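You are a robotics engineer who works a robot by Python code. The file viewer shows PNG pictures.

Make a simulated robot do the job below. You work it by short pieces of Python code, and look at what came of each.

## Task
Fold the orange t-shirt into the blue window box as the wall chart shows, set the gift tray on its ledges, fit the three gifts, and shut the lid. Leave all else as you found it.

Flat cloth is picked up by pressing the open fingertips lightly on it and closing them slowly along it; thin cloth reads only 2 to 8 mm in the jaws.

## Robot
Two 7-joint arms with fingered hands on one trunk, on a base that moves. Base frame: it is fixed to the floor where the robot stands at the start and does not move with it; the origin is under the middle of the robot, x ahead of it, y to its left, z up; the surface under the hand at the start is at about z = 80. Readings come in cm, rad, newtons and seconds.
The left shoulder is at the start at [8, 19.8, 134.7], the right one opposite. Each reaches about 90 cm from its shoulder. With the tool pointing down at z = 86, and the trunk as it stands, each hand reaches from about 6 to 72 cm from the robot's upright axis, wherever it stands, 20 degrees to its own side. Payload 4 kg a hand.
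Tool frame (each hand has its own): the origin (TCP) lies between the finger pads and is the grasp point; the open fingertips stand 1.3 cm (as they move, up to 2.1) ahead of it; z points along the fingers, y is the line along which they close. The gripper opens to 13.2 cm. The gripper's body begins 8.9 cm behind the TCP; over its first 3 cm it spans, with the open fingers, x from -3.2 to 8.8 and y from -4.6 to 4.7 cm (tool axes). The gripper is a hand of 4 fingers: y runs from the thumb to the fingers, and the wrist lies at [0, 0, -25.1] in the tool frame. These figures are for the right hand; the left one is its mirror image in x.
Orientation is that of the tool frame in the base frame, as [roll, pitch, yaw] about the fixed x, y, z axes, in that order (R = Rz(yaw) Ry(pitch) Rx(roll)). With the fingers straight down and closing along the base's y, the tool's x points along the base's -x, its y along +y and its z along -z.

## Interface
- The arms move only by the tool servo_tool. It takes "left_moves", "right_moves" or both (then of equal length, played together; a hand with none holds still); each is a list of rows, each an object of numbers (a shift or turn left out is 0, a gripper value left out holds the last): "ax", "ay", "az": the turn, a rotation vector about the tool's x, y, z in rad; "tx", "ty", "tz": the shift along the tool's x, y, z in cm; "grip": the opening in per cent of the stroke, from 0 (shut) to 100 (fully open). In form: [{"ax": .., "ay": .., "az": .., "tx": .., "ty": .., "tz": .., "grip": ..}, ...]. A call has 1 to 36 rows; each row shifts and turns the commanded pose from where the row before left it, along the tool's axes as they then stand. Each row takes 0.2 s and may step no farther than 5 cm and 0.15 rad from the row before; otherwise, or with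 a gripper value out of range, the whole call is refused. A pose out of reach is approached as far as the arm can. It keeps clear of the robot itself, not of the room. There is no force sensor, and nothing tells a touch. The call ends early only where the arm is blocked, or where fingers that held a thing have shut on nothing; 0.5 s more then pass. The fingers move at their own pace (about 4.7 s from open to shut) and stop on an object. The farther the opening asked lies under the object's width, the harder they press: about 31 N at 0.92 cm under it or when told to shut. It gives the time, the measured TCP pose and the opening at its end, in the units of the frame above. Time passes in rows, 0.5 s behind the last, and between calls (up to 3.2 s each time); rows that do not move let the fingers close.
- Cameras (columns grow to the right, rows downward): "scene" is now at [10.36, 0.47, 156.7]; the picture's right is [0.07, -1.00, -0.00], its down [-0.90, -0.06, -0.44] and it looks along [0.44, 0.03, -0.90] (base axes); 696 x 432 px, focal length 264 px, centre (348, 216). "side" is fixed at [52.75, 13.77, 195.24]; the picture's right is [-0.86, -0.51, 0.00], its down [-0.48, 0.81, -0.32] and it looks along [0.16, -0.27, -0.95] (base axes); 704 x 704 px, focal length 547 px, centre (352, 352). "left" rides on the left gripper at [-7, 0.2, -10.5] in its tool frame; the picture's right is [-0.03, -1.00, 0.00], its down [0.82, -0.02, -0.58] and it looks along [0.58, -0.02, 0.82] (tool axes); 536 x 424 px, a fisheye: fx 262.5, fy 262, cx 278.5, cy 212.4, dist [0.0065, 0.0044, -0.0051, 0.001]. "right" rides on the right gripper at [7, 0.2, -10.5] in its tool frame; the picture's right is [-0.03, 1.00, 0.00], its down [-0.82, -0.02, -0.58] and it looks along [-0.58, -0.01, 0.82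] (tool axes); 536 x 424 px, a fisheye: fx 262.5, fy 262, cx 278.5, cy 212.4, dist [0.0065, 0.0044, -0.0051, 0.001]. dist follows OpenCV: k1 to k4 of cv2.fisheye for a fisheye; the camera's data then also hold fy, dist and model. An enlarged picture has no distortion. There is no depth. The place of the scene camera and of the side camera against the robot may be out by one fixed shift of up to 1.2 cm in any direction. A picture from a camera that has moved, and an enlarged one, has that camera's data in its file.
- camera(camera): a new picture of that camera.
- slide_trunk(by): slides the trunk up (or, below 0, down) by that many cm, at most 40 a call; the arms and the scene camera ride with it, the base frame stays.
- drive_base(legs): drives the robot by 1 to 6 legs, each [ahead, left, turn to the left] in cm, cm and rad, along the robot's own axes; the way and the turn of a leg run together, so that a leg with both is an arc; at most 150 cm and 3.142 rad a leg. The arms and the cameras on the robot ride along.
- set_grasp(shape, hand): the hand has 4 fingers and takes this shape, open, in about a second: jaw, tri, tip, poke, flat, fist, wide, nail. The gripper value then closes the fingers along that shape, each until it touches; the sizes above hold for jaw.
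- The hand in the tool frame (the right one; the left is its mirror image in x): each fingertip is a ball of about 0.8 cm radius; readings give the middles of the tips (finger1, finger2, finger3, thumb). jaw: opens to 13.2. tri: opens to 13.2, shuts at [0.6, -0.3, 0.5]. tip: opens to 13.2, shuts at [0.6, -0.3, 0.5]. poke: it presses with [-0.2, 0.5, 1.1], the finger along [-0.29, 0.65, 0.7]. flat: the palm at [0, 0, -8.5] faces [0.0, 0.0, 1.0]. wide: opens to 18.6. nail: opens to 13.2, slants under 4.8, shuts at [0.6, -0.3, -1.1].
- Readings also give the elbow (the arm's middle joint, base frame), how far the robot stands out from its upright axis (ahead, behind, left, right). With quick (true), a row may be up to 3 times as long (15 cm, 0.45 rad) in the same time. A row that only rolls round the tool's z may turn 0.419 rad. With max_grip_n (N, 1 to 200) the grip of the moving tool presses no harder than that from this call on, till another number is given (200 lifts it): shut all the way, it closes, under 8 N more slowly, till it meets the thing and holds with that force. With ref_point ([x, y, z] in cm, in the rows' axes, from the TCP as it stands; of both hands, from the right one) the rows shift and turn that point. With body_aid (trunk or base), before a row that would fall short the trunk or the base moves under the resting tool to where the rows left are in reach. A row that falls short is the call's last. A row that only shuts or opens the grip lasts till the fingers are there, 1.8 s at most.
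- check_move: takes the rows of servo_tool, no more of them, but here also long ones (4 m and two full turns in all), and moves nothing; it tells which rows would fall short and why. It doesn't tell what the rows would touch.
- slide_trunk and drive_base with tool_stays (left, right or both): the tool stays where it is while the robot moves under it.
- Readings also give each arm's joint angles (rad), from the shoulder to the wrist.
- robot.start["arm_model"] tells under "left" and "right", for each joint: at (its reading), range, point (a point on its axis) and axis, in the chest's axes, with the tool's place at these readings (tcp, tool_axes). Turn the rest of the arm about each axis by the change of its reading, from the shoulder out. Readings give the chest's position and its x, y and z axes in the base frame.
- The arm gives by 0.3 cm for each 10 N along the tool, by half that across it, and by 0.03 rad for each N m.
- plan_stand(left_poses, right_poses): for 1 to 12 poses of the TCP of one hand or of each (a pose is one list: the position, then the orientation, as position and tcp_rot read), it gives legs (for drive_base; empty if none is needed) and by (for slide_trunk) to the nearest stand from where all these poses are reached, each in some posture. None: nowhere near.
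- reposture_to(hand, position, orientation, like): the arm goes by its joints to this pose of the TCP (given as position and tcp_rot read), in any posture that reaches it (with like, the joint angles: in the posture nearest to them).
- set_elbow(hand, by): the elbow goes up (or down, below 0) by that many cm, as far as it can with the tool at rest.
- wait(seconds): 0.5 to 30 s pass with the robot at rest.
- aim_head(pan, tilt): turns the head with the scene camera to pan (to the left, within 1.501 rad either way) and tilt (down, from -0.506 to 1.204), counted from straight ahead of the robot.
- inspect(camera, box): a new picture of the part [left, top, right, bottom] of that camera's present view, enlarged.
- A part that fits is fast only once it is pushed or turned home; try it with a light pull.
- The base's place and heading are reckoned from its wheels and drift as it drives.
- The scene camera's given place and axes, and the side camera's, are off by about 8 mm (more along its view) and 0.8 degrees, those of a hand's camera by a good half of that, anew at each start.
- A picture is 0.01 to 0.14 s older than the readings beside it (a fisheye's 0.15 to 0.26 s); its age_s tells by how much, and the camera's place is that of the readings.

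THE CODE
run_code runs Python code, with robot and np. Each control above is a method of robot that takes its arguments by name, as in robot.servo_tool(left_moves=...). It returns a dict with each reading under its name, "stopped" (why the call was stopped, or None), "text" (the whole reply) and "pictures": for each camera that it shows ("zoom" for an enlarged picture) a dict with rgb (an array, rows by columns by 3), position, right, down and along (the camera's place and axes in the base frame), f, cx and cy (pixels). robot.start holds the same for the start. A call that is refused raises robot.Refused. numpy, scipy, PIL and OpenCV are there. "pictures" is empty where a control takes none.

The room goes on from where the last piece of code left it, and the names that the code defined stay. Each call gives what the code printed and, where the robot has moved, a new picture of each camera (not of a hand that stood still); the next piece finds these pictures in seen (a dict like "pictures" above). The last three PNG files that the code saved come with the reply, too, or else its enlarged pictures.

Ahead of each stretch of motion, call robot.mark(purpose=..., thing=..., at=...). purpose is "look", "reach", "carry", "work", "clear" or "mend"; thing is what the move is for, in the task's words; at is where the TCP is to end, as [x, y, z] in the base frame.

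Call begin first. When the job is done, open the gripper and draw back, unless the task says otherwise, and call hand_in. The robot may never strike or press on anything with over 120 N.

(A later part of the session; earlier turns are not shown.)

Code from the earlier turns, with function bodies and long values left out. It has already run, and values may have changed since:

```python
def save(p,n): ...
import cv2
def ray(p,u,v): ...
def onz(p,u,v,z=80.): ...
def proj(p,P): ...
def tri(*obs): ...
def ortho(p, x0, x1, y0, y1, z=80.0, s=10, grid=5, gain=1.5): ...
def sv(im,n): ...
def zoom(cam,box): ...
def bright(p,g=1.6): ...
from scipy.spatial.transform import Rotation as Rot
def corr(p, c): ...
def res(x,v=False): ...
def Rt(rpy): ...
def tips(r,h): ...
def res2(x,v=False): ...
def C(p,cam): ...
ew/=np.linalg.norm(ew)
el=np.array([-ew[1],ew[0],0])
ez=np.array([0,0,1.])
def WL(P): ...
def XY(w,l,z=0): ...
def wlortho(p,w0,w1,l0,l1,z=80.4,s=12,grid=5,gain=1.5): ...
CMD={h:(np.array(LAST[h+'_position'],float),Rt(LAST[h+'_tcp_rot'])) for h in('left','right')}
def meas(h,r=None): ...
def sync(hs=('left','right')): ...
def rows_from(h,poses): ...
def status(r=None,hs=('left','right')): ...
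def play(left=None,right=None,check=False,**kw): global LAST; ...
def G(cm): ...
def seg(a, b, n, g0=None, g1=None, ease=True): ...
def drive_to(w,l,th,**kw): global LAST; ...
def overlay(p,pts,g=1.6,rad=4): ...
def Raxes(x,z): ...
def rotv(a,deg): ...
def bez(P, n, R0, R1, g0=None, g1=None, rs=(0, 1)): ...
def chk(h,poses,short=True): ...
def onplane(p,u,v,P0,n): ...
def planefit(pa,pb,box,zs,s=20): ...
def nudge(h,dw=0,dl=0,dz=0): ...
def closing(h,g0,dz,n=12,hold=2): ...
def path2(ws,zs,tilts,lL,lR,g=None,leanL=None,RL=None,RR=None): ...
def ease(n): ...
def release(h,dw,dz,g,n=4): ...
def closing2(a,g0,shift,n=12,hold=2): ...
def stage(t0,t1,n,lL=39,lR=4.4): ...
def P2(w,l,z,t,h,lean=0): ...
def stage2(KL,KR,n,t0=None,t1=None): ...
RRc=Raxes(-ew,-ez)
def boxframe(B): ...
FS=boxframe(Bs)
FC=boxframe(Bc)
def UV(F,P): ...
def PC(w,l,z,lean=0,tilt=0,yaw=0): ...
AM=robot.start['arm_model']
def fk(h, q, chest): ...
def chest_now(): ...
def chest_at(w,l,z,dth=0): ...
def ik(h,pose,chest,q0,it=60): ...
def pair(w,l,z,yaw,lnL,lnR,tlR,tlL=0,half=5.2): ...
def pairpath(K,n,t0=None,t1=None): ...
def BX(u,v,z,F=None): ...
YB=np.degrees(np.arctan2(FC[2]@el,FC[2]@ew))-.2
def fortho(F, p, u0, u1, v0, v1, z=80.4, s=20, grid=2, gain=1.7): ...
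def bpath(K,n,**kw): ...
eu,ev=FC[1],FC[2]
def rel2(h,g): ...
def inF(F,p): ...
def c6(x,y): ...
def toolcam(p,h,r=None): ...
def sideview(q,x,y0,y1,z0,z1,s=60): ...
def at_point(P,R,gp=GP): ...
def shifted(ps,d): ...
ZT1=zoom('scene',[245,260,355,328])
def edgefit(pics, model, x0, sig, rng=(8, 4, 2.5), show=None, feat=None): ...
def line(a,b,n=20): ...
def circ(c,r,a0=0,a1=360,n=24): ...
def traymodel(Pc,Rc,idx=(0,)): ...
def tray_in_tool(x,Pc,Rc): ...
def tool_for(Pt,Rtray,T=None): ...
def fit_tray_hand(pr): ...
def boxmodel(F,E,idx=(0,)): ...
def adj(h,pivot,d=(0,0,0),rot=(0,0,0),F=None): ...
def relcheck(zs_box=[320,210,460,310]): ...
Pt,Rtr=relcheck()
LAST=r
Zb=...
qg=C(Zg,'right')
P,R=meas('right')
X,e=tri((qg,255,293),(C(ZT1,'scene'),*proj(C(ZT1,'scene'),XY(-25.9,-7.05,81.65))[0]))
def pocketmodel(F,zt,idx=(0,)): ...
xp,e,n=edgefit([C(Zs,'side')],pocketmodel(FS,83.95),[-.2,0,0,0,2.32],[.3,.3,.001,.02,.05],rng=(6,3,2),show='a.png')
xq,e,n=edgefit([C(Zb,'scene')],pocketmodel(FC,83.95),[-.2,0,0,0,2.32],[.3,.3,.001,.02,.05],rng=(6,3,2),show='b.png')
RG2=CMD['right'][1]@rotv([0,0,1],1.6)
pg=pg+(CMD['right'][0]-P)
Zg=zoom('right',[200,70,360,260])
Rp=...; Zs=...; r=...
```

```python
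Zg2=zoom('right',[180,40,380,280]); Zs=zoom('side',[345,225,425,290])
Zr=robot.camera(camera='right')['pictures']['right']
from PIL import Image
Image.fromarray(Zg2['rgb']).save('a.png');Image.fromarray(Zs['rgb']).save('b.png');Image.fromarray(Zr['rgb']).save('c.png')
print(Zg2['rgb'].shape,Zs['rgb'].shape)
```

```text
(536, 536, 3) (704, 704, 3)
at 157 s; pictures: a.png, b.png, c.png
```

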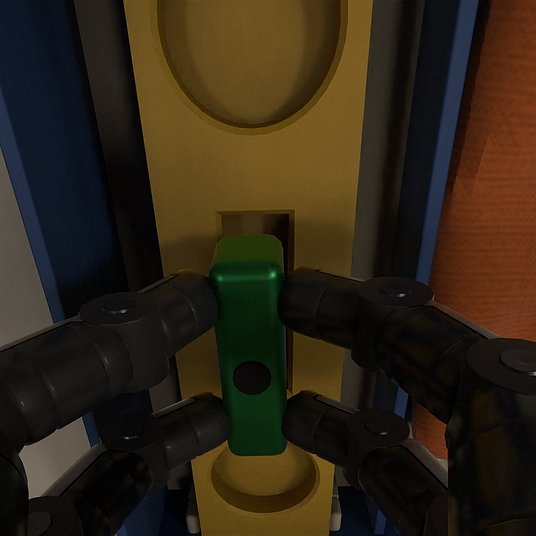

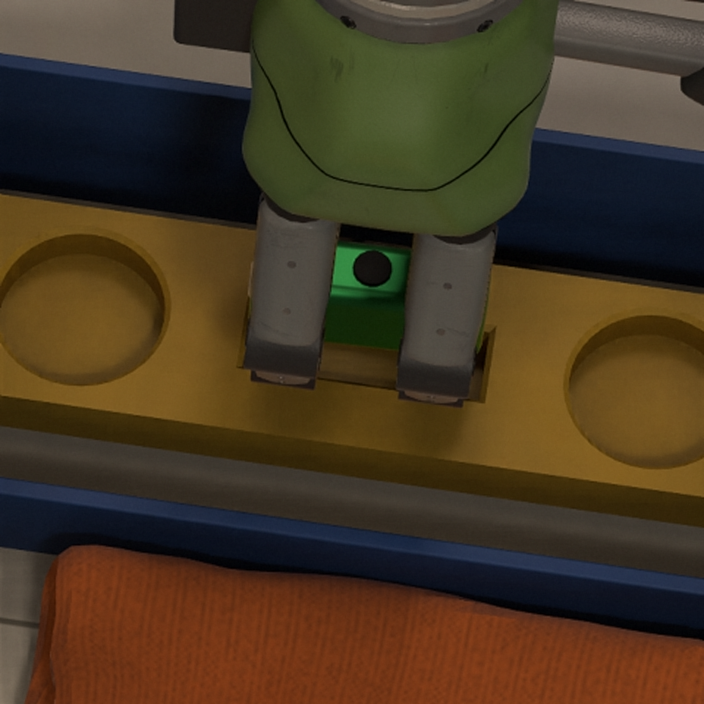

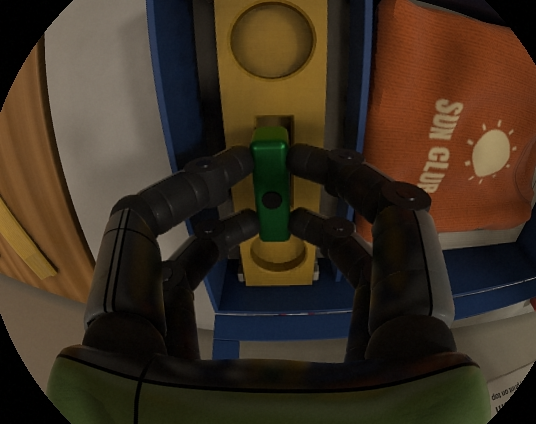

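```python
c=inF(FC,C(Zg2,'right'))
print('cam',c['position'])
for zt in (83.95,84.15):
    a=onz(c,217,211,zt);b=onz(c,295,209,zt);print(zt,a,b,(a+b)/2,np.linalg.norm(a-b))
    print(' right rim far',onz(c,293,390,zt))
print('gift bottom near',onz(c,217,238,85.15),onz(c,280,236,85.15), onz(c,248,235,85.1))
print('gift top near',onz(c,212,274,87.5),onz(c,284,274,87.5),'far',onz(c,229,450,87.5),onz(c,282,450,87.5),'dot',onz(c,252,377,87.75))
s=inF(FS,C(Zs,'side'))
for q in [(238,366),(486,403),(496,327)]: print(q,onz(s,*q,83.97))
print('dot',onz(s,372,268,87.75), 'cam',s['position'])
im=Image.fromarray(bright(Zg2,2.2)).crop((190,190,330,470)).resize((560,1120),Image.LANCZOS);im.save('a.png')
im=Image.fromarray(bright(Zs,2.0)).crop((220,200,520,430)).resize((1200,920),Image.LANCZOS);im.save('b.png')
```

```text
cam [31.34 -6.83 98.52]
83.95 [32.77 -3.16 83.95] [30.53 -3.16 83.95] [31.65 -3.16 83.95] 2.2379139343115844
 right rim far [30.53  3.11 83.95]
84.15 [32.75 -3.21 84.15] [30.54 -3.21 84.15] [31.65 -3.21 84.15] 2.2072044995190754
 right rim far [30.54  2.98 84.15]
gift bottom near [32.71 -2.76 85.15] [31.   -2.77 85.15] [31.87 -2.8  85.1 ]
gift top near [32.65 -2.64 87.5 ] [30.97 -2.6  87.5 ] far [32.61  2.81 87.5 ] [31.03  2.85 87.5 ] dot [31.82  0.08 87.75]
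(238, 366) [30.55  3.22 83.97]
(486, 403) [30.49 -3.25 83.97]
(496, 327) [32.71 -3.22 83.97]
dot [31.78  0.12 87.75] cam [-28.9   -1.71 195.2 ]
at 157 s; pictures: a.png, b.png
```

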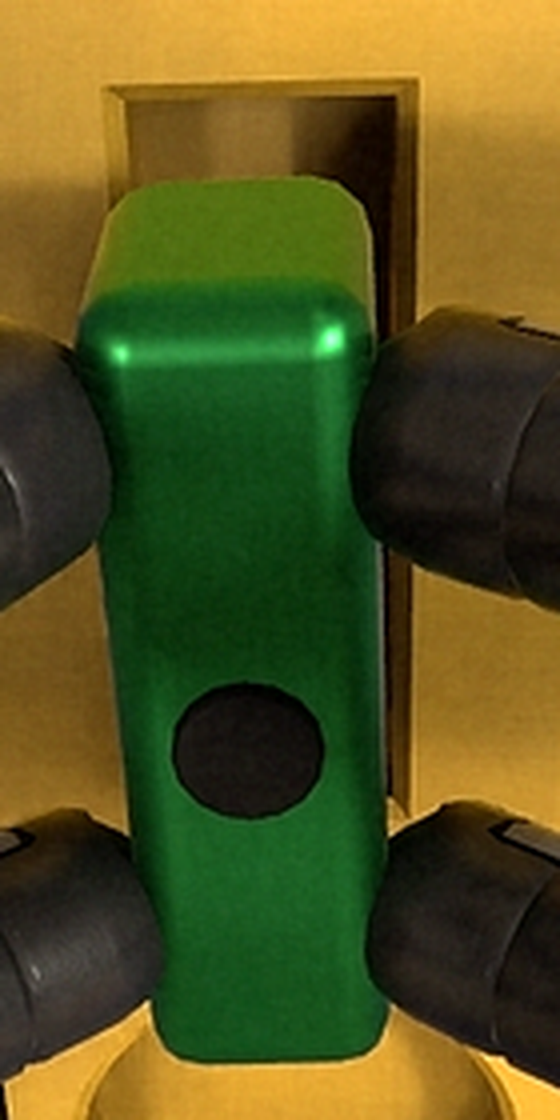

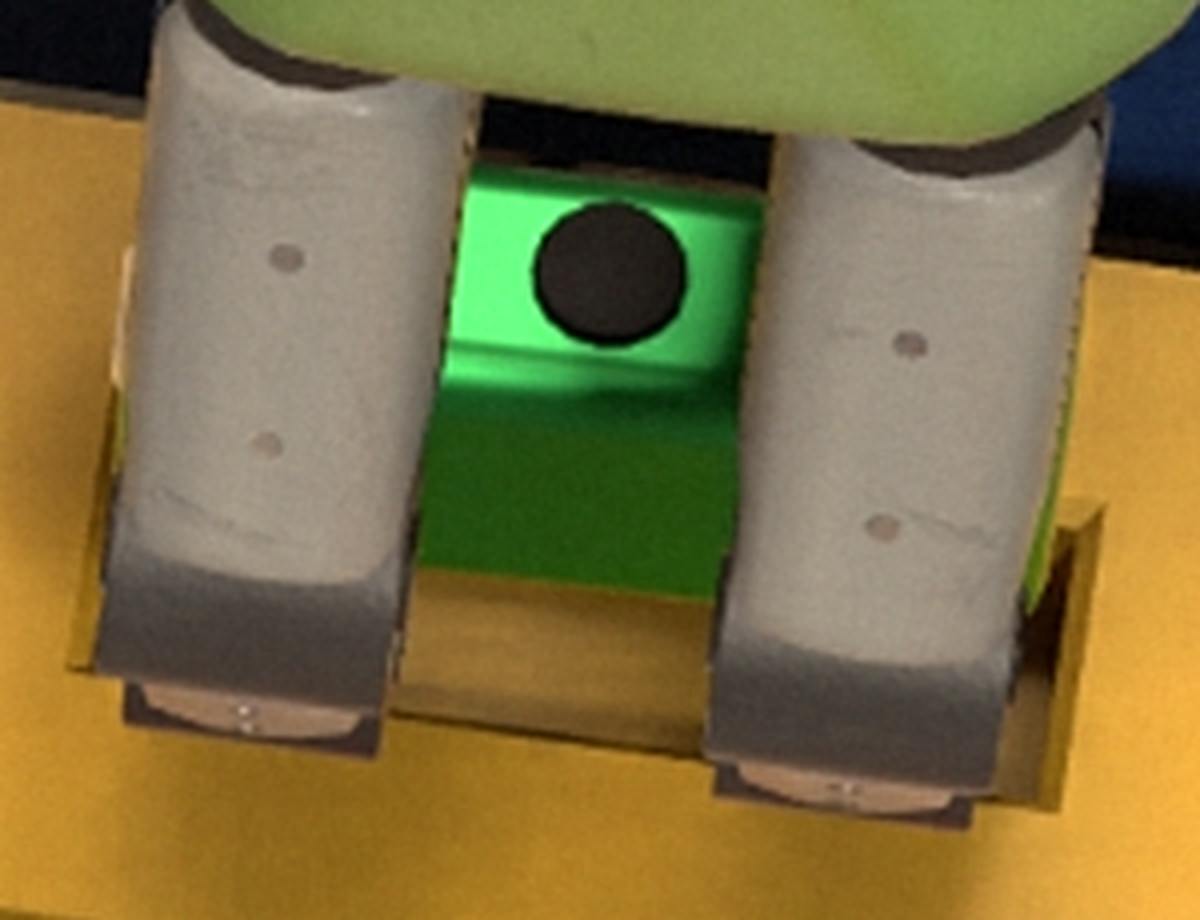

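```python
p0,R0=CMD['right']
def at(du,dv,z): 
    p=p0+du*eu+dv*ev;p=p.copy();p[2]=z;return (p,R0,None)
path=[at(-.17,-.10,87.3),at(-.18,-.11,86.8),at(-.18,-.11,86.25),at(-.18,-.11,85.8),at(-.18,-.11,85.5),at(-.18,-.11,85.38)]
robot.mark(purpose='carry',thing='green gift',at=[float(x) for x in path[-1][0]])
play(right=path);status(hs=('right',))
Zg3=zoom('right',[180,40,380,280]); Zs3=zoom('side',[345,225,425,290])
sv(bright(Zg3,2),'a.png');sv(bright(Zs3,1.8),'b.png')
```

```text
t 159.0 stopped None chest z 143.05
right wlz [  4.64 -33.06  85.46] err [-0.04 -0.03  0.08] rot err [ 0.06 -0.1  -0.02] gap 2.05 tipz [85.13 85.15 85.07 85.08] q [0.075, 0.07, 0.353, 1.208, 2.485, 1.991, 0.688]
at 159 s; pictures: scene, right, side, a.png, b.png
```

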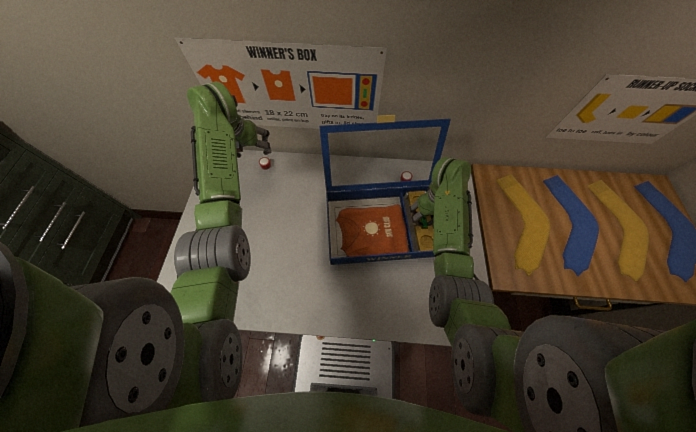

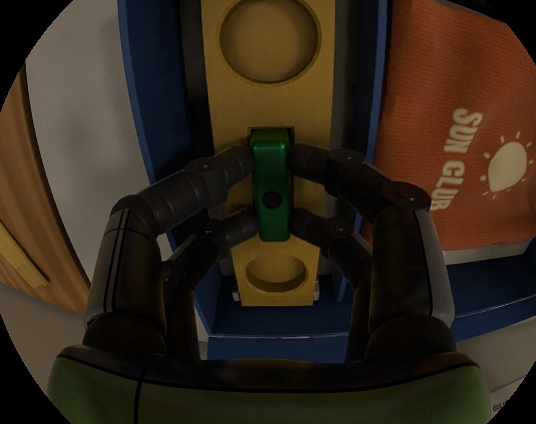

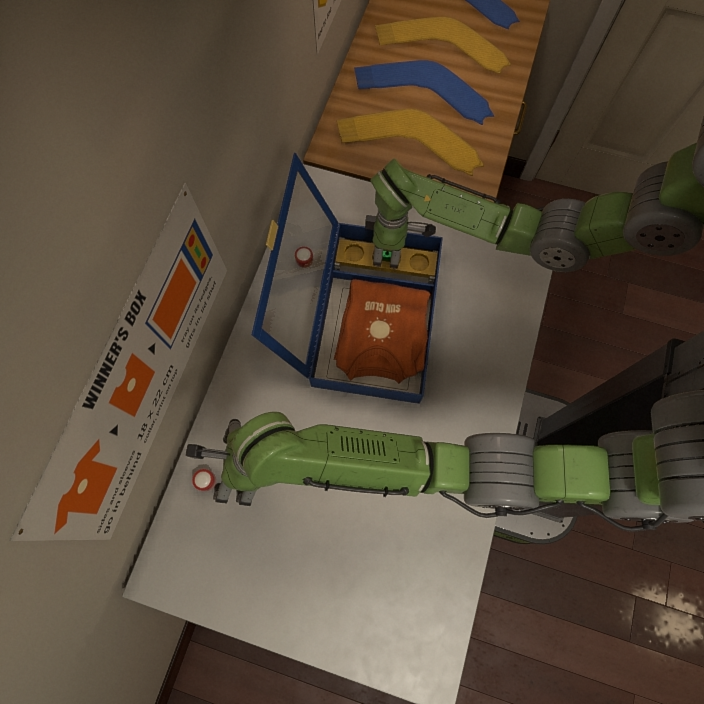

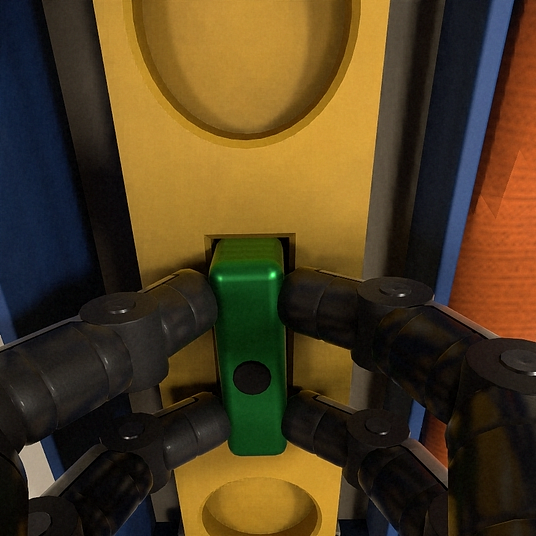

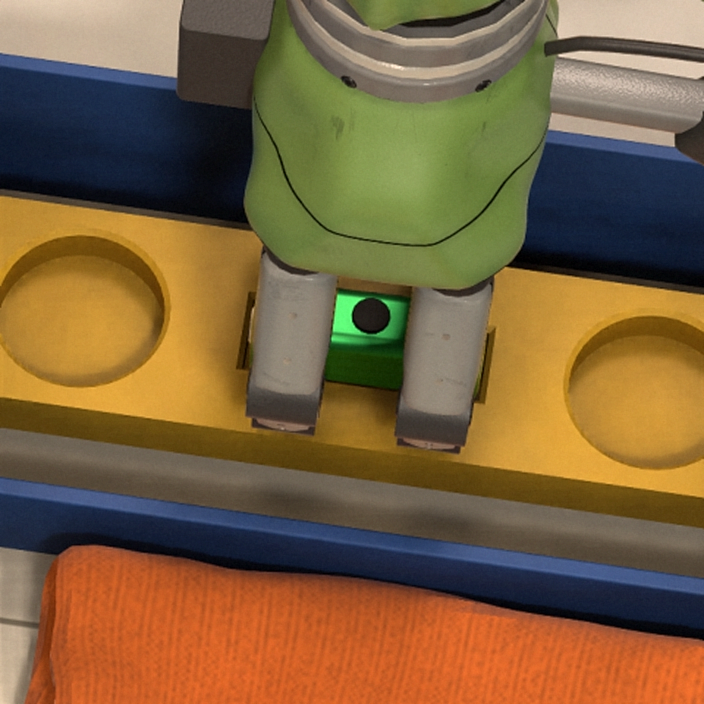

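```python
Lp=robot.camera(camera='left')['pictures']['left']
uv=proj(C(Lp,'left'),[XY(25.75,25.5,81.6)])[0];print(uv)
b=[int(uv[0]-40),int(uv[1]-40),int(uv[0]+40),int(uv[1]+40)]
ZA=zoom('left',b);sv(bright(ZA,1.6),'a.png')
ZB=zoom('side',[284,236,324,276]);sv(bright(ZB,1.6),'b.png')
ZA2=zoom('side',[183,459,223,499]);sv(bright(ZA2,1.3),'c.png')
print(AM['right']['range']);print(AM['left']['range'])
print(LAST['text'])
```

```text
[267.54  89.19]
[[-1.8675, 1.8675], [-1.15192, 2.16421], [-0.45379, 1.65806], [0.03491, 2.56563], [-2.86234, 2.86234], [-2.86234, 2.86234], [-3.00197, 3.00197]]
[[-1.8675, 1.8675], [-1.15192, 2.16421], [-0.45379, 1.65806], [0.03491, 2.56563], [-2.86234, 2.86234], [-2.86234, 2.86234], [-3.00197, 3.00197]]
t: 159.0
left_position: [74.97, 14.7, 102.49]
left_tcp_rot: [3.142, 0.379, -2.707]
left_finger_gap: 6.41
left_shape: jaw
left_fingertips: [[-1.75, 3.95, 0.46], [1.81, 4.06, 0.54], [1.82, -3.91, 0.53], [-1.81, -4.02, 0.45]]
left_joint angles: [0.23, -0.061, 1.096, 0.82, 2.599, 1.778, -2.149]
left_elbow: [39.1, -2.8, 120.8]
right_position: [76.3, -41.43, 85.46]
right_tcp_rot: [-3.142, 0.002, -2.761]
right_finger_gap: 2.05
right_shape: jaw
right_fingertips: [[1.79, 1.39, 0.33], [-1.75, 1.35, 0.31], [-1.92, -1.43, 0.39], [1.78, -1.51, 0.38]]
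right_joint angles: [0.075, 0.07, 0.353, 1.208, 2.485, 1.991, 0.688]
right_elbow: [45.7, -46.3, 112.5]
right joints allow a turn about the tool's z of: [2.269, -3.665]
trunk travel left (down, up): [-83.9, 0.1]
robot x, y, heading: [22.24, -30.51, 0.231]
stands out: [66.0, 28.0, 39.0, 29.0]
chest position: [22.49, -30.51, 143.05]
chest axes: [[0.9736, 0.2284, -0.0024], [-0.2284, 0.9736, -0.0001], [0.0023, 0.0007, 1.0]]
head pan, tilt: [0.068, 1.114]
at 159 s; pictures: a.png, b.png, c.png
```

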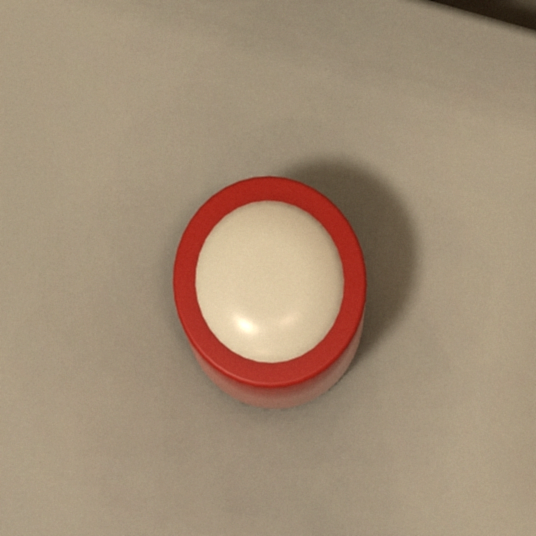

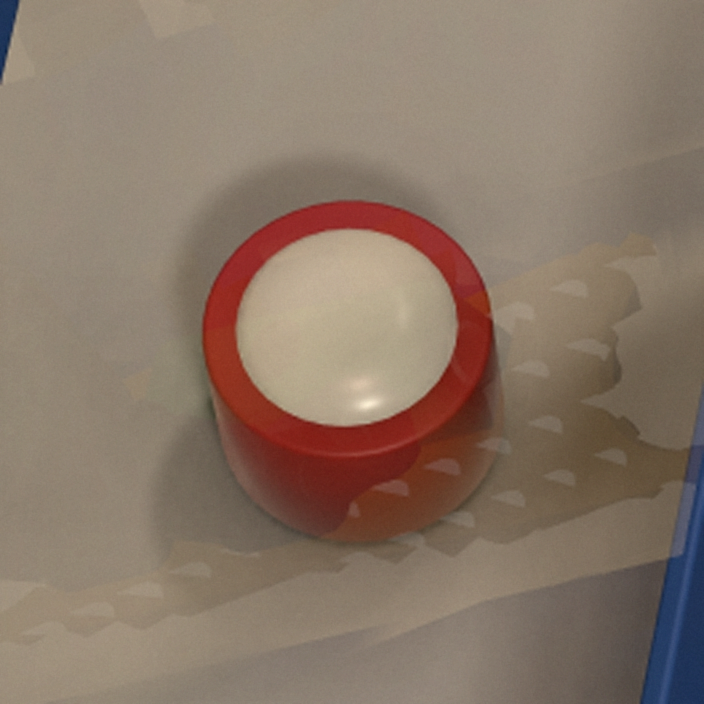

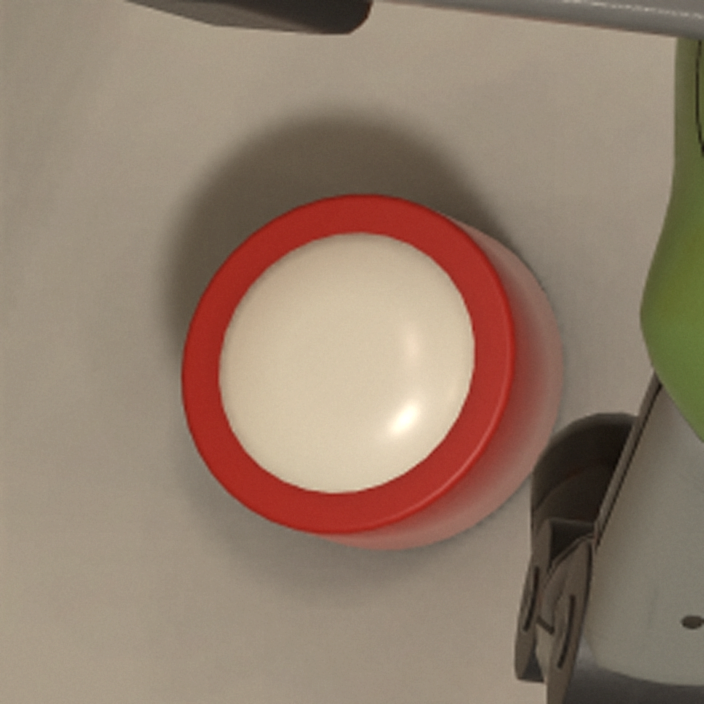

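```python
from scipy.optimize import least_squares
def redmask(p):
    a=p['rgb'].astype(float);return (a[...,0]>1.9*a[...,1])&(a[...,0]>45)
def fitcan(p,top,bot,c0,fixr=None):
    def f(x):
        r=[]
        for q in top: P=onz(p,*q,80.06+x[3]);r.append(np.hypot(P[0]-x[0],P[1]-x[1])-x[2])
        for q in bot: P=onz(p,*q,80.06);r.append(np.hypot(P[0]-x[0],P[1]-x[1])-x[2])
        return r
    s=least_squares(f,[c0[0],c0[1],2.05,3.]);return s.x,np.abs(s.fun).max()
sB=C(ZB,'side');xB,e=fitcan(sB,[(203,328),(348,200),(493,328),(348,458),(246,238),(451,238)],[(355,541),(280,522),(430,520)],onz(sB,348,328,83));print('B',xB,e,UV(FS,[xB[0],xB[1],80]))
sA=C(ZA2,'side');xA,e=fitcan(sA,[(181,375),(358,194),(516,350),(340,533)],[(564,365),(390,549),(500,502),(540,280)],onz(sA,348,363,83));print('A',xA,e,UV(FS,[xA[0],xA[1],80]),WL(BX(*UV(FS,[xA[0],xA[1],80]))))
lA=C(ZA,'left');xA2,e=fitcan(lA,[(173,283),(270,176),(367,283),(270,388)],[(272,408),(225,395),(320,395)],onz(lA,270,283,83));print('A left',xA2,e,WL([xA2[0],xA2[1],80]))
for z in (82.9,83.1,83.3): print(z,WL(onz(lA,270,282,z)),np.linalg.norm(onz(lA,173,283,z)-onz(lA,367,283,z)))
for n,P in dict(near=BX(31.65,-7.55,84),far=BX(31.65,7.55,84),B=BX(*UV(FS,[xB[0],xB[1],80]))).items(): print(n,WL(P))
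```

```text
B [ 93.51 -33.34   2.09   2.53] 0.03604502257117437 [29.97 19.05 80.  ]
A [83.89 20.04  2.1   2.53] 0.02318442446746216 [-23.21  29.73  80.  ] [25.6  25.69 80.  ]
A left [83.6  20.5   2.11  2.56] 0.04563698147697082 [25.72 25.62 80.  ]
82.9 [25.7  25.59 82.9 ] 4.167079286767352
83.1 [25.65 25.57 83.1 ] 4.140722012979945
83.3 [25.61 25.55 83.3 ] 4.11436473919254
near [ -2.64 -34.32  84.  ]
far [ 12.28 -31.96  84.  ]
B [ 23.37 -28.5   80.  ]
at 159 s; pictures: none, as the robot has not moved
```

```python
Z1=zoom('side',[270,140,390,260]);sv(bright(Z1,1.7),'a.png')
Z2=zoom('scene',[380,105,480,205]);sv(bright(Z2,2.0),'b.png')
Z3=zoom('side',[240,290,360,410]);sv(bright(Z3,1.7),'c.png')
print(Z2['rgb'].shape)
```

```text
(432, 696, 3)
at 159 s; pictures: a.png, b.png, c.png
```

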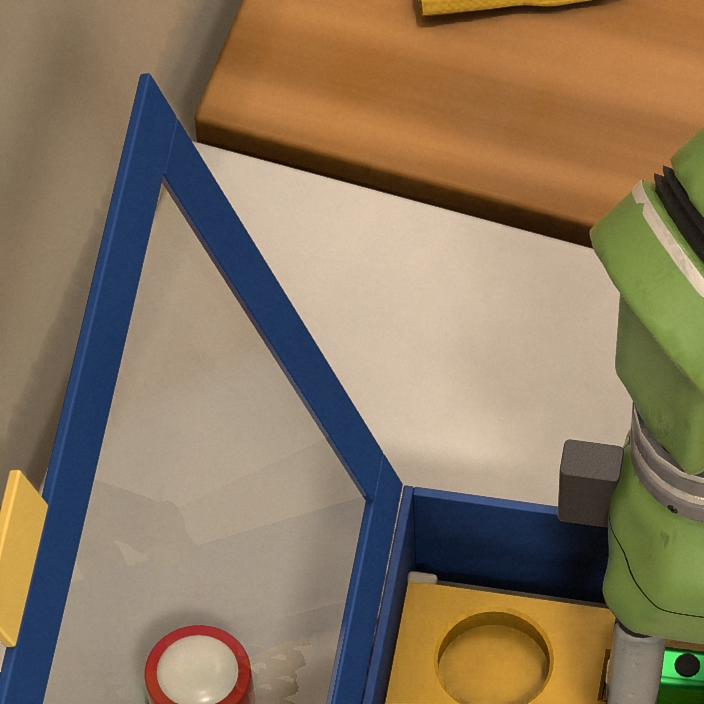

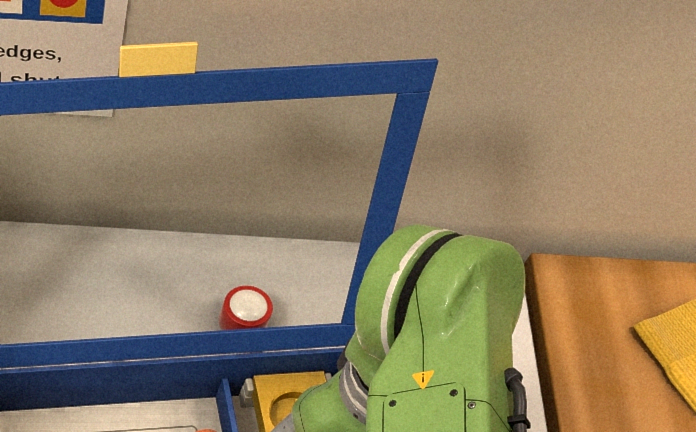

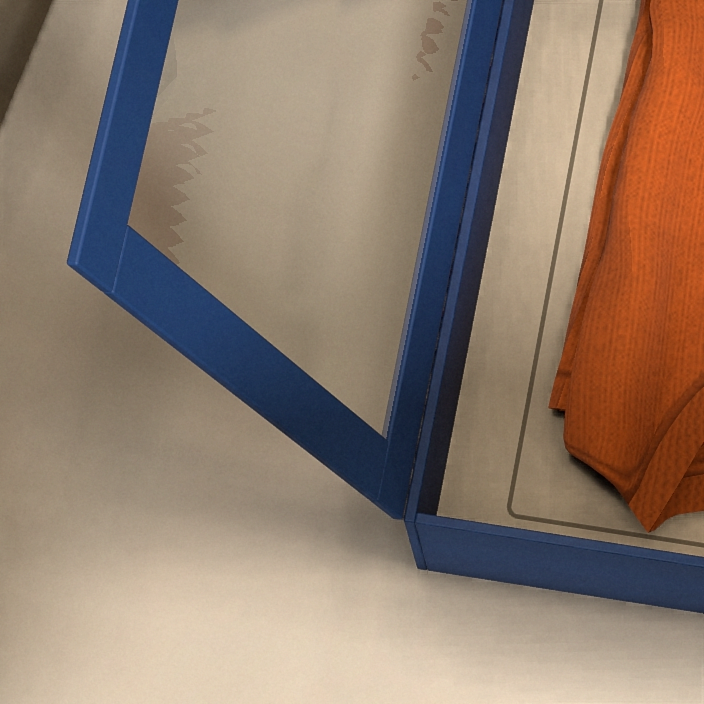

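```python
s1=inF(FS,C(Z1,'side'));s3=inF(FS,C(Z3,'side'));c2=inF(FC,C(Z2,'scene'))
print('box back right corner',onz(s1,404,487,86.65),'scene',onz(c2,340,348,86.65))
print('box back left corner',onz(s3,405,520,86.65))
print('lid top right',tri((s1,150,74),(c2,438,59)))
print('tab',tri((s1,20,471),(c2,198,43)),tri((s1,47,504),(c2,196,73)))
def onlen(p,q,L,h=(11.85,86.7)):
    d=ray(p,*q);o=np.array(p['position']);ts=np.linspace(60,130,7000);P=o+ts[:,None]*d
    e=np.abs(np.hypot(P[:,1]-h[0],P[:,2]-h[1])-L)+(P[:,2]<90)*100;X=P[e.argmin()];return X,np.degrees(np.arctan2(X[1]-h[0],X[2]-h[1]))
print(onlen(s1,(150,74),23.65),onlen(s1,(141,75),23.65),onlen(s3,(75,266),23.65),onlen(s3,(68,262),23.65))
Sc=robot.camera(camera='scene')['pictures']['scene'];Sd=robot.camera(camera='side')['pictures']['side']
Za=zoom('scene',[365,35,405,65]);Zb=zoom('side',[165,170,205,210]);Zc=zoom('scene',[160,25,200,55]);Zd=zoom('side',[0,510,40,550])
def rs(p): return cv2.resize(bright(p,1.6),None,fx=.5,fy=.5)
A=np.vstack([np.hstack([rs(Za),rs(Zc)]),np.hstack([rs(Zb),rs(Zd)])[:,:696]]);sv(A,'a.png');print(A.shape)
```

```text
box back right corner [37.   11.88 86.65] scene [35.22 11.66 86.65]
box back left corner [-0.16 11.91 86.65]
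lid top right (array([ 37.19,  19.69, 109.06]), [np.float64(0.030995614603458045), np.float64(0.030995614603444837)])
tab (array([ 21.  ,  20.36, 110.99]), [np.float64(0.03319558906218199), np.float64(0.03319558906216785)]) (array([ 21.13,  19.82, 109.  ]), [np.float64(0.003952627536636105), np.float64(0.003952627536629107)])
(array([ 37.2 ,  19.69, 109.01]), np.float64(19.366826384082696)) (array([ 37.19,  20.  , 108.9 ]), np.float64(20.151082834649877)) (array([ -0.13,  19.82, 108.97]), np.float64(19.695676310117832)) (array([ -0.01,  20.07, 108.87]), np.float64(20.33690986455532))
(568, 696, 3)
at 159 s; pictures: a.png
```

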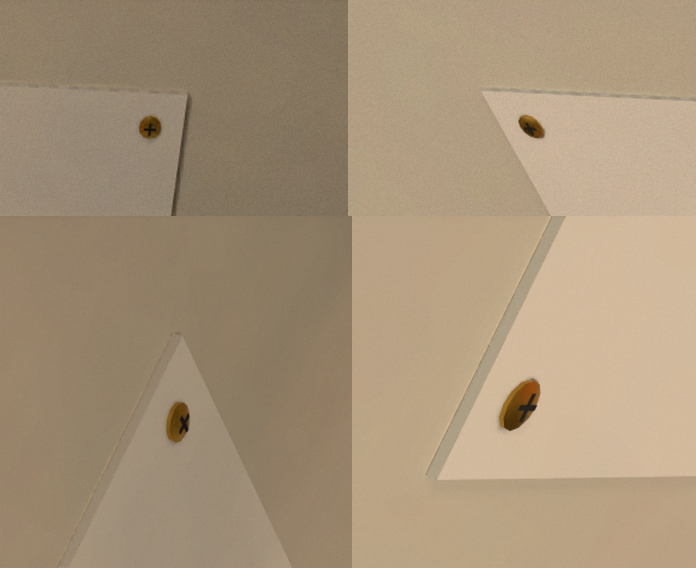

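```python
P1=tri((inF(FC,C(Za,'scene')),300,256),(inF(FS,C(Zb,'side')),368,416));P2=tri((inF(FC,C(Zc,'scene')),366,254),(inF(FS,C(Zd,'side')),350,384))
print(P1,WL(BX(*P1[0])));print(P2,WL(BX(*P2[0])))
print('table right edge',[WL(BX(*onz(s1,*q,80.06))) for q in [(200,143),(590,247)]],[onz(s1,*q,80.06) for q in [(200,143),(590,247)]])
print('dresser corner',WL(BX(*tri((s1,197,120),(c2,535,254))[0])))
q=LAST['right_joint angles'];p,R,pts,axs=fk('right',q,chest_now())
print([WL(x) for x in pts]);print(axs)
```

```text
(array([ 17.72,  32.49, 120.79]), [np.float64(0.03902712702941194), np.float64(0.03902712702940959)]) [ 34.73 -14.3  120.79]
(array([-35.19,  40.51, 121.  ]), [np.float64(0.08396088033542913), np.float64(0.08396088033543175)]) [ 34.38  39.21 121.  ]
table right edge [array([ 32.46, -53.67,  80.06]), array([ 15.04, -53.83,  80.06])] [array([56.25, 24.1 , 80.06]), array([53.68,  6.86, 80.06])]
dresser corner [ 33.4  -55.63  79.07]
[array([-37.39, -30.  , 153.06]), array([-37.41, -30.  , 143.06]), array([-36.25, -30.09, 126.3 ]), array([-26.12, -30.83, 112.46]), array([-16.18, -31.55, 109.44]), array([  4.48, -33.04, 110.66]), array([  4.5 , -33.04, 103.66])]
[[-0.   -0.   -1.  ]
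 [ 0.15 -0.99  0.  ]
 [ 0.15 -0.99  0.  ]
 [ 0.15 -0.99  0.  ]
 [ 0.99  0.15  0.06]
 [ 0.42  0.76 -0.5 ]
 [ 0.    0.   -1.  ]]
at 159 s; pictures: none, as the robot has not moved
```

```python
print('housing',UV(FC,pts[5]),onz(s1,590,233,110.),onz(s1,640,180,113.),onz(s1,617,365,105.))
print('block',[onz(s1,*q,103.) for q in [(565,441),(559,520),(620,446)]])
LA=np.radians(19.7)
def d_lid(P,ang=LA):  # P in box coords
    s=(P[:,1]-11.85)*np.sin(ang)+(P[:,2]-86.7)*np.cos(ang);n=(P[:,1]-11.85)*np.cos(ang)-(P[:,2]-86.7)*np.sin(ang)
    du=np.maximum(np.maximum(P[:,0]-37.15,-.15-P[:,0]),0);ds=np.maximum(np.maximum(s-23.7,-s),0);dn=np.maximum(np.maximum(n-.35,-n),0)
    return np.sqrt(du**2+ds**2+dn**2)
def d_box(P):
    du=np.maximum(np.maximum(P[:,0]-37.15,-.15-P[:,0]),0);dv=np.maximum(np.abs(P[:,1])-11.9,0);dz=np.maximum(P[:,2]-86.65,0);return np.sqrt(du**2+dv**2+dz**2)
def handsph(gap,h='right'):
    yd=np.interp(gap,[1.8,4.6,7,13.2],[3.1,4.3,5.3,7.6]);ym=np.interp(gap,[1.8,4.6,7,13.2],[4.9,5.4,5.65,6.4]);S=[]
    for sx in(-1,1):
        for sy in(-1,1):
            K=np.array([[gap/2+.8,.5,.8],[yd,-1.3,.9],[ym,-4.3,.95],[3.8,-9,1.]])
            for a,b in zip(K[:-1],K[1:]):
                for t in(0,.33,.66): k=a+(b-a)*t;S.append([sx*1.95,sy*k[0],k[1],k[2]])
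            for z in(-10,-12,-13.3): S.append([sx*2.2,sy*3.4,z,1.3])
    for z in(-15,-18): S.append([0,0,z,3.9])
    for y in(-1.2,1.2):
        S+= [[-5,y,-16,1.4],[7.3,y,-10.6,1.6],[8.3,y,-12.6,1.6]]
    S+=[[0,0,-21.5,4.7]]
    S=np.array(S)
    if h=='left': S[:,0]*=-1
    return S
def armsph(pts,axs):
    w=pts[5];a=axs[4];return np.array([[*(w-a*t),4.7] for t in np.arange(0,30,3.)]+[[*w,5.8]])
MB=np.stack([FC[1],FC[2],ez],1)
def toB(P): return (np.atleast_2d(P)-FC[0])@MB
def clear(p,R,gap,arm=None,h='right',ang=LA):
    S=handsph(gap,h);P=p+S[:,:3]@R.T;r=S[:,3]
    if arm is not None: P=np.vstack([P,arm[:,:3]]);r=np.r_[r,arm[:,3]]
    B=toB(P);dl=d_lid(B,ang)-r
    return dict(lid=dl.min(),box=(d_box(B)-r).min(),wall=(35.0-(P@ew-(XY(0,0,0)@ew))-r).min(),table=(P[:,2]-80.06-r).min(),i=int(dl.argmin()))
CB=BX(29.97,19.05,0)
def poseB(lam,psi,tau,xo=1.8,zc=82.0,dv=0):
    d=np.cos(np.radians(psi))*eu+np.sin(np.radians(psi))*ev;n=np.cross(ez,d)
    R=Raxes(d,-ez);R=rotv(n,lam)@R  # lean wrist toward d
    R=rotv(d,-tau)@R
    return CB+zc*ez+dv*ev-R@np.array([xo,0,.4]),R
p,R=poseB(40,0,8);print(toB(p-25.1*R[:,2]))
for lam in(35,40,45,50,55,60):
  for psi,tau in((0,0),(8,0),(14,0),(0,4),(0,8),(-5,10),(5,5)):
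    p,R=poseB(lam,psi,tau);w=p-25.1*R[:,2];sh=XY(-29.5,-38,0);a=w-sh;a[2]=-10;a/=np.linalg.norm(a)
    arm=np.array([[*(w-a*t),4.7] for t in np.arange(0,30,3.)]+[[*w,5.8]])
    c=clear(p,R,5.2,arm);print(lam,psi,tau,{k:round(float(v),2) for k,v in c.items()})
```

```text
housing [ 31.5   -0.31 110.66] [ 32.72   4.71 110.  ] [ 32.66   3.26 113.  ] [ 31.45   3.47 105.  ]
block [array([ 29.63,   4.86, 103.  ]), array([ 26.65,   4.61, 103.  ]), array([ 29.73,   3.04, 103.  ])]
[[ 44.98  21.93 102.49]]
35 0 0 {'lid': -1.04, 'box': 0.74, 'wall': 3.77, 'table': 0.97, 'i': 23.0}
35 8 0 {'lid': -0.41, 'box': 1.05, 'wall': 1.98, 'table': 0.97, 'i': 23.0}
35 14 0 {'lid': -0.04, 'box': 1.05, 'wall': 0.69, 'table': 0.97, 'i': 18.0}
35 0 4 {'lid': -0.22, 'box': 1.01, 'wall': 2.26, 'table': 0.74, 'i': 23.0}
35 0 8 {'lid': 0.4, 'box': 1.31, 'wall': 0.76, 'table': 0.5, 'i': 59.0}
35 -5 10 {'lid': 0.71, 'box': 1.25, 'wall': 1.11, 'table': 0.38, 'i': 23.0}
35 5 5 {'lid': 0.24, 'box': 1.35, 'wall': 0.79, 'table': 0.68, 'i': 59.0}
40 0 0 {'lid': -0.89, 'box': 0.74, 'wall': 3.48, 'table': 0.97, 'i': 23.0}
40 8 0 {'lid': -0.11, 'box': 1.13, 'wall': 1.44, 'table': 0.97, 'i': 23.0}
40 14 0 {'lid': 0.08, 'box': 1.18, 'wall': -0.04, 'table': 0.97, 'i': 18.0}
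40 0 4 {'lid': -0.1, 'box': 1.0, 'wall': 2.06, 'table': 0.73, 'i': 23.0}
40 0 8 {'lid': 0.5, 'box': 1.28, 'wall': 0.64, 'table': 0.5, 'i': 18.0}
40 -5 10 {'lid': 0.67, 'box': 1.17, 'wall': 1.2, 'table': 0.38, 'i': 18.0}
40 5 5 {'lid': 0.28, 'box': 1.36, 'wall': 0.45, 'table': 0.67, 'i': 18.0}
45 0 0 {'lid': -0.71, 'box': 0.74, 'wall': 3.21, 'table': 0.96, 'i': 23.0}
45 8 0 {'lid': 0.04, 'box': 1.2, 'wall': 0.93, 'table': 0.96, 'i': 18.0}
45 14 0 {'lid': 0.21, 'box': 1.29, 'wall': -0.72, 'table': 0.96, 'i': 18.0}
45 0 4 {'lid': 0.05, 'box': 0.98, 'wall': 1.88, 'table': 0.73, 'i': 23.0}
45 0 8 {'lid': 0.5, 'box': 1.24, 'wall': 0.55, 'table': 0.49, 'i': 18.0}
45 -5 10 {'lid': 0.63, 'box': 1.1, 'wall': 1.32, 'table': 0.38, 'i': 18.0}
45 5 5 {'lid': 0.34, 'box': 1.36, 'wall': 0.14, 'table': 0.67, 'i': 18.0}
50 0 0 {'lid': -0.21, 'box': 0.74, 'wall': 2.95, 'table': 0.96, 'i': 22.0}
50 8 0 {'lid': 0.14, 'box': 1.25, 'wall': 0.46, 'table': 0.96, 'i': 18.0}
50 14 0 {'lid': 0.36, 'box': 1.39, 'wall': -1.35, 'table': 0.96, 'i': 18.0}
50 0 4 {'lid': 0.21, 'box': 0.95, 'wall': 1.73, 'table': 0.72, 'i': 18.0}
50 0 8 {'lid': 0.52, 'box': 1.2, 'wall': 0.51, 'table': 0.49, 'i': 18.0}
50 -5 10 {'lid': 0.6, 'box': 1.02, 'wall': 1.47, 'table': 0.37, 'i': 18.0}
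50 5 5 {'lid': 0.4, 'box': 1.35, 'wall': -0.12, 'table': 0.67, 'i': 18.0}
55 0 0 {'lid': -0.02, 'box': 0.74, 'wall': 2.72, 'table': 0.96, 'i': 18.0}
55 8 0 {'lid': 0.25, 'box': 1.3, 'wall': 0.02, 'table': 0.96, 'i': 18.0}
55 14 0 {'lid': 0.52, 'box': 1.49, 'wall': -1.93, 'table': 0.96, 'i': 18.0}
55 0 4 {'lid': 0.24, 'box': 0.93, 'wall': 1.61, 'table': 0.72, 'i': 18.0}
55 0 8 {'lid': 0.54, 'box': 1.15, 'wall': 0.51, 'table': 0.49, 'i': 18.0}
55 -5 10 {'lid': 0.58, 'box': 0.94, 'wall': 1.66, 'table': 0.37, 'i': 18.0}
55 5 5 {'lid': 0.47, 'box': 1.35, 'wall': -0.34, 'table': 0.66, 'i': 18.0}
60 0 0 {'lid': 0.03, 'box': 0.74, 'wall': 2.52, 'table': 0.96, 'i': 18.0}
60 8 0 {'lid': 0.37, 'box': 1.3, 'wall': -0.36, 'table': 0.96, 'i': 18.0}
60 14 0 {'lid': 0.69, 'box': 1.57, 'wall': -2.45, 'table': 0.96, 'i': 18.0}
60 0 4 {'lid': 0.29, 'box': 0.91, 'wall': 1.53, 'table': 0.72, 'i': 18.0}
60 0 8 {'lid': 0.58, 'box': 1.1, 'wall': 0.55, 'table': 0.49, 'i': 18.0}
60 -5 10 {'lid': 0.57, 'box': 0.86, 'wall': 1.87, 'table': 0.37, 'i': 18.0}
60 5 5 {'lid': 0.56, 'box': 1.33, 'wall': -0.51, 'table': 0.66, 'i': 18.0}
at 159 s; pictures: none, as the robot has not moved
```

```python
qr=np.array(LAST['right_joint angles']);ql=np.array(LAST['left_joint angles'])
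CA=XY(25.7,25.6,0);PN=BX(31.65,-7.55,0);PF=BX(31.65,7.55,0)
def poseF(lam,tau=0,zc=84.75,psi=-90):
    d=np.cos(np.radians(psi))*eu+np.sin(np.radians(psi))*ev;n=np.cross(ez,d)
    R=rotv(d,-tau)@rotv(n,lam)@Raxes(d,-ez);return PF+zc*ez-R@np.array([1.8,0,.4]),R
def track(h,poses,chest,q):
    out=[]
    for p,R,*_ in poses:
        q,e,pts=ik(h,(p,R),chest,q,it=25);out.append((q,e,pts))
    return out
for (bw,bl,cz) in[(-45.6,-10.2,143),(-45.6,-10.2,130),(-38,-10.2,143),(-38,-10.2,133),(-36,-15,143),(-36,-15,133)]:
    ch=chest_at(bw,bl,cz);print('base',bw,bl,cz)
    for lam in(38,45,52):
        T=track('right',seg(CMD['right'],poseB(lam,0,2,dv=1.2),8),ch,qr);q,e,pts=T[-1];p,R,pts,axs=fk('right',q,ch)
        c=clear(p,R,7.2,armsph(pts,axs))
        T2=track('right',seg((p,R),poseF(lam,2),8),ch,q)
        print(' B',lam,q,round(e,2),{k:round(float(v),2) for k,v in c.items()},'| F',T2[-1][0],round(max(t[1] for t in T2),2))
    RA=Raxes(el,-ez)  # left hand: camera at -x -> toward -l
    T=track('left',seg(CMD['left'],(CA+82.5*ez,RA),10),ch,ql);print(' A',T[-1][0],round(T[-1][1],2))
    T=track('left',seg((CA+82.5*ez,RA),(PN+85.3*ez,Raxes(ev,-ez)),10),ch,T[-1][0]);print(' N',T[-1][0],round(T[-1][1],2))
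```

```text
base -45.6 -10.2 143
 B 38 [ 0.18  0.86 -0.12  0.6   2.86  1.83 -0.85] 18.71 {'lid': -0.98, 'box': -0.21, 'wall': 11.92, 'table': 5.61, 'i': 8.0} | F [ 0.1   0.13 -0.14  1.63  2.86  1.17  0.98] 8.34
 B 45 [ 0.21  1.05 -0.41  0.64  2.86  1.75 -0.94] 22.67 {'lid': -0.96, 'box': -0.8, 'wall': 12.33, 'table': 4.76, 'i': 7.0} | F [ 0.09  0.04 -0.11  1.66  2.86  1.01  1.05] 11.55
 B 52 [ 0.26  0.82 -0.12  0.67  2.86  1.99 -0.92] 24.44 {'lid': -0.9, 'box': -0.54, 'wall': 13.41, 'table': 6.05, 'i': 3.0} | F [ 0.06 -0.02 -0.1   1.65  2.86  0.78  1.16] 15.33
 A [ 0.2   1.17 -0.22  0.05  2.78  0.92 -3.  ] 17.16
 N [-0.88  2.16 -0.45  0.03  2.86  1.18 -3.  ] 84.9
base -45.6 -10.2 130
 B 38 [ 0.18  1.11 -0.36  0.77  2.86  2.13 -0.97] 10.55 {'lid': -2.27, 'box': -0.9, 'wall': 8.24, 'table': 2.84, 'i': 48.0} | F [ 0.14  0.2  -0.21  2.01  2.86  1.63  0.82] 3.69
 B 45 [ 0.22  0.9  -0.07  0.73  2.86  2.26 -1.  ] 13.15 {'lid': -1.16, 'box': -0.87, 'wall': 9.46, 'table': 3.59, 'i': 11.0} | F [ 0.14  0.08 -0.13  2.02  2.86  1.47  0.89] 7.33
 B 52 [ 0.26  1.01 -0.34  0.9   2.86  2.34 -1.02] 15.87 {'lid': -1.3, 'box': -0.83, 'wall': 10.42, 'table': 3.77, 'i': 9.0} | F [ 0.13  0.12 -0.34  2.18  2.86  1.32  0.95] 10.24
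 A [ 0.21  1.45 -0.33  0.03  2.74  1.11 -3.  ] 14.35
 N [-0.87  2.16 -0.45  0.03  2.86  1.37 -3.  ] 69.47
base -38 -10.2 143
 B 38 [ 0.21  0.78 -0.25  0.86  2.86  1.99 -0.98] 12.58 {'lid': -2.14, 'box': -0.83, 'wall': 7.3, 'table': 4.17, 'i': 48.0} | F [ 0.13 -0.03 -0.25  1.94  2.86  1.23  0.93] 8.8
 B 45 [ 0.25  0.69  0.02  0.6   2.86  1.97 -1.04] 16.25 {'lid': -0.65, 'box': -0.86, 'wall': 7.56, 'table': 3.45, 'i': 48.0} | F [ 0.12 -0.07 -0.3   2.01  2.86  1.09  0.98] 12.52
 B 52 [ 0.28  0.83 -0.17  0.58  2.86  1.94 -1.13] 19.97 {'lid': -0.6, 'box': -0.9, 'wall': 7.8, 'table': 2.55, 'i': 9.0} | F [ 0.12 -0.24 -0.07  1.9   2.86  0.92  1.05] 16.43
 A [ 0.22  1.22 -0.32  0.03  2.75  0.88 -3.  ] 12.25
 N [-0.99  2.16 -0.45  0.03  2.86  1.27 -3.  ] 82.92
base -38 -10.2 133
 B 38 [ 0.21  0.75 -0.03  0.82  2.86  2.24 -1.08] 5.65 {'lid': -2.27, 'box': -0.92, 'wall': 4.54, 'table': 2.32, 'i': 48.0} | F [ 0.16 -0.08 -0.11  2.13  2.86  1.56  0.82] 5.46
 B 45 [ 0.25  0.88 -0.23  0.82  2.86  2.24 -1.14] 8.76 {'lid': -1.32, 'box': -0.93, 'wall': 4.58, 'table': 1.41, 'i': 48.0} | F [ 0.16 -0.06 -0.29  2.27  2.86  1.43  0.87] 8.44
 B 52 [ 0.29  0.72 -0.06  0.9   2.86  2.43 -1.16] 10.9 {'lid': -1.24, 'box': -0.87, 'wall': 6.62, 'table': 3.48, 'i': 50.0} | F [ 0.16 -0.23 -0.06  2.19  2.86  1.28  0.92] 12.15
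 A [ 0.24  1.62 -0.45  0.03  2.78  1.05 -3.  ] 28.7
 N [-0.99  2.16 -0.45  0.03  2.86  1.41 -3.  ] 71.36
base -36 -15 143
 B 38 [ 0.13  0.8  -0.37  0.98  2.86  1.96 -0.91] 12.3 {'lid': -2.54, 'box': -0.87, 'wall': 5.76, 'table': 3.29, 'i': 48.0} | F [-0.03 -0.23 -0.    1.83  2.86  1.12  1.13] 7.94
 B 45 [ 0.17  0.6  -0.09  0.94  2.86  2.09 -0.94] 14.91 {'lid': -0.68, 'box': -0.8, 'wall': 6.94, 'table': 4.41, 'i': 48.0} | F [-0.06 -0.25 -0.09  1.88  2.86  0.9   1.25] 11.32
 B 52 [ 0.22  0.66 -0.27  1.1   2.86  2.2  -0.97] 17.72 {'lid': -0.58, 'box': 0.08, 'wall': 8.1, 'table': 5.32, 'i': 9.0} | F [-0.1  -0.28 -0.16  1.86  2.86  0.61  1.43] 15.24
 A [ 0.3   1.29 -0.42  0.03  2.75  0.81 -3.  ] 13.78
 N [-0.97  2.16 -0.45  0.03  2.86  1.35 -3.  ] 84.11
base -36 -15 133
 B 38 [ 0.13  0.66 -0.02  0.97  2.86  2.27 -1.  ] 5.1 {'lid': -1.43, 'box': -0.52, 'wall': 3.77, 'table': 2.08, 'i': 48.0} | F [ 0.01 -0.33  0.2   2.02  2.86  1.46  1.  ] 4.98
 B 45 [ 0.17  0.73 -0.13  0.96  2.86  2.29 -1.05] 8.11 {'lid': -1.29, 'box': -0.93, 'wall': 3.71, 'table': 1.38, 'i': 53.0} | F [-0.01 -0.24 -0.12  2.21  2.86  1.28  1.08] 8.44
 B 52 [ 0.21  0.64 -0.08  1.06  2.86  2.44 -1.07] 10.59 {'lid': -0.79, 'box': -0.9, 'wall': 5.55, 'table': 3.15, 'i': 50.0} | F [-0.04 -0.33 -0.08  2.19  2.86  1.05  1.19] 11.3
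 A [ 0.33  0.7   0.66  0.03  2.69  1.38 -3.  ] 24.71
 N [-1.07 -0.22  1.66  0.03  2.64  1.47 -3.  ] 21.93
at 159 s; pictures: none, as the robot has not moved
```

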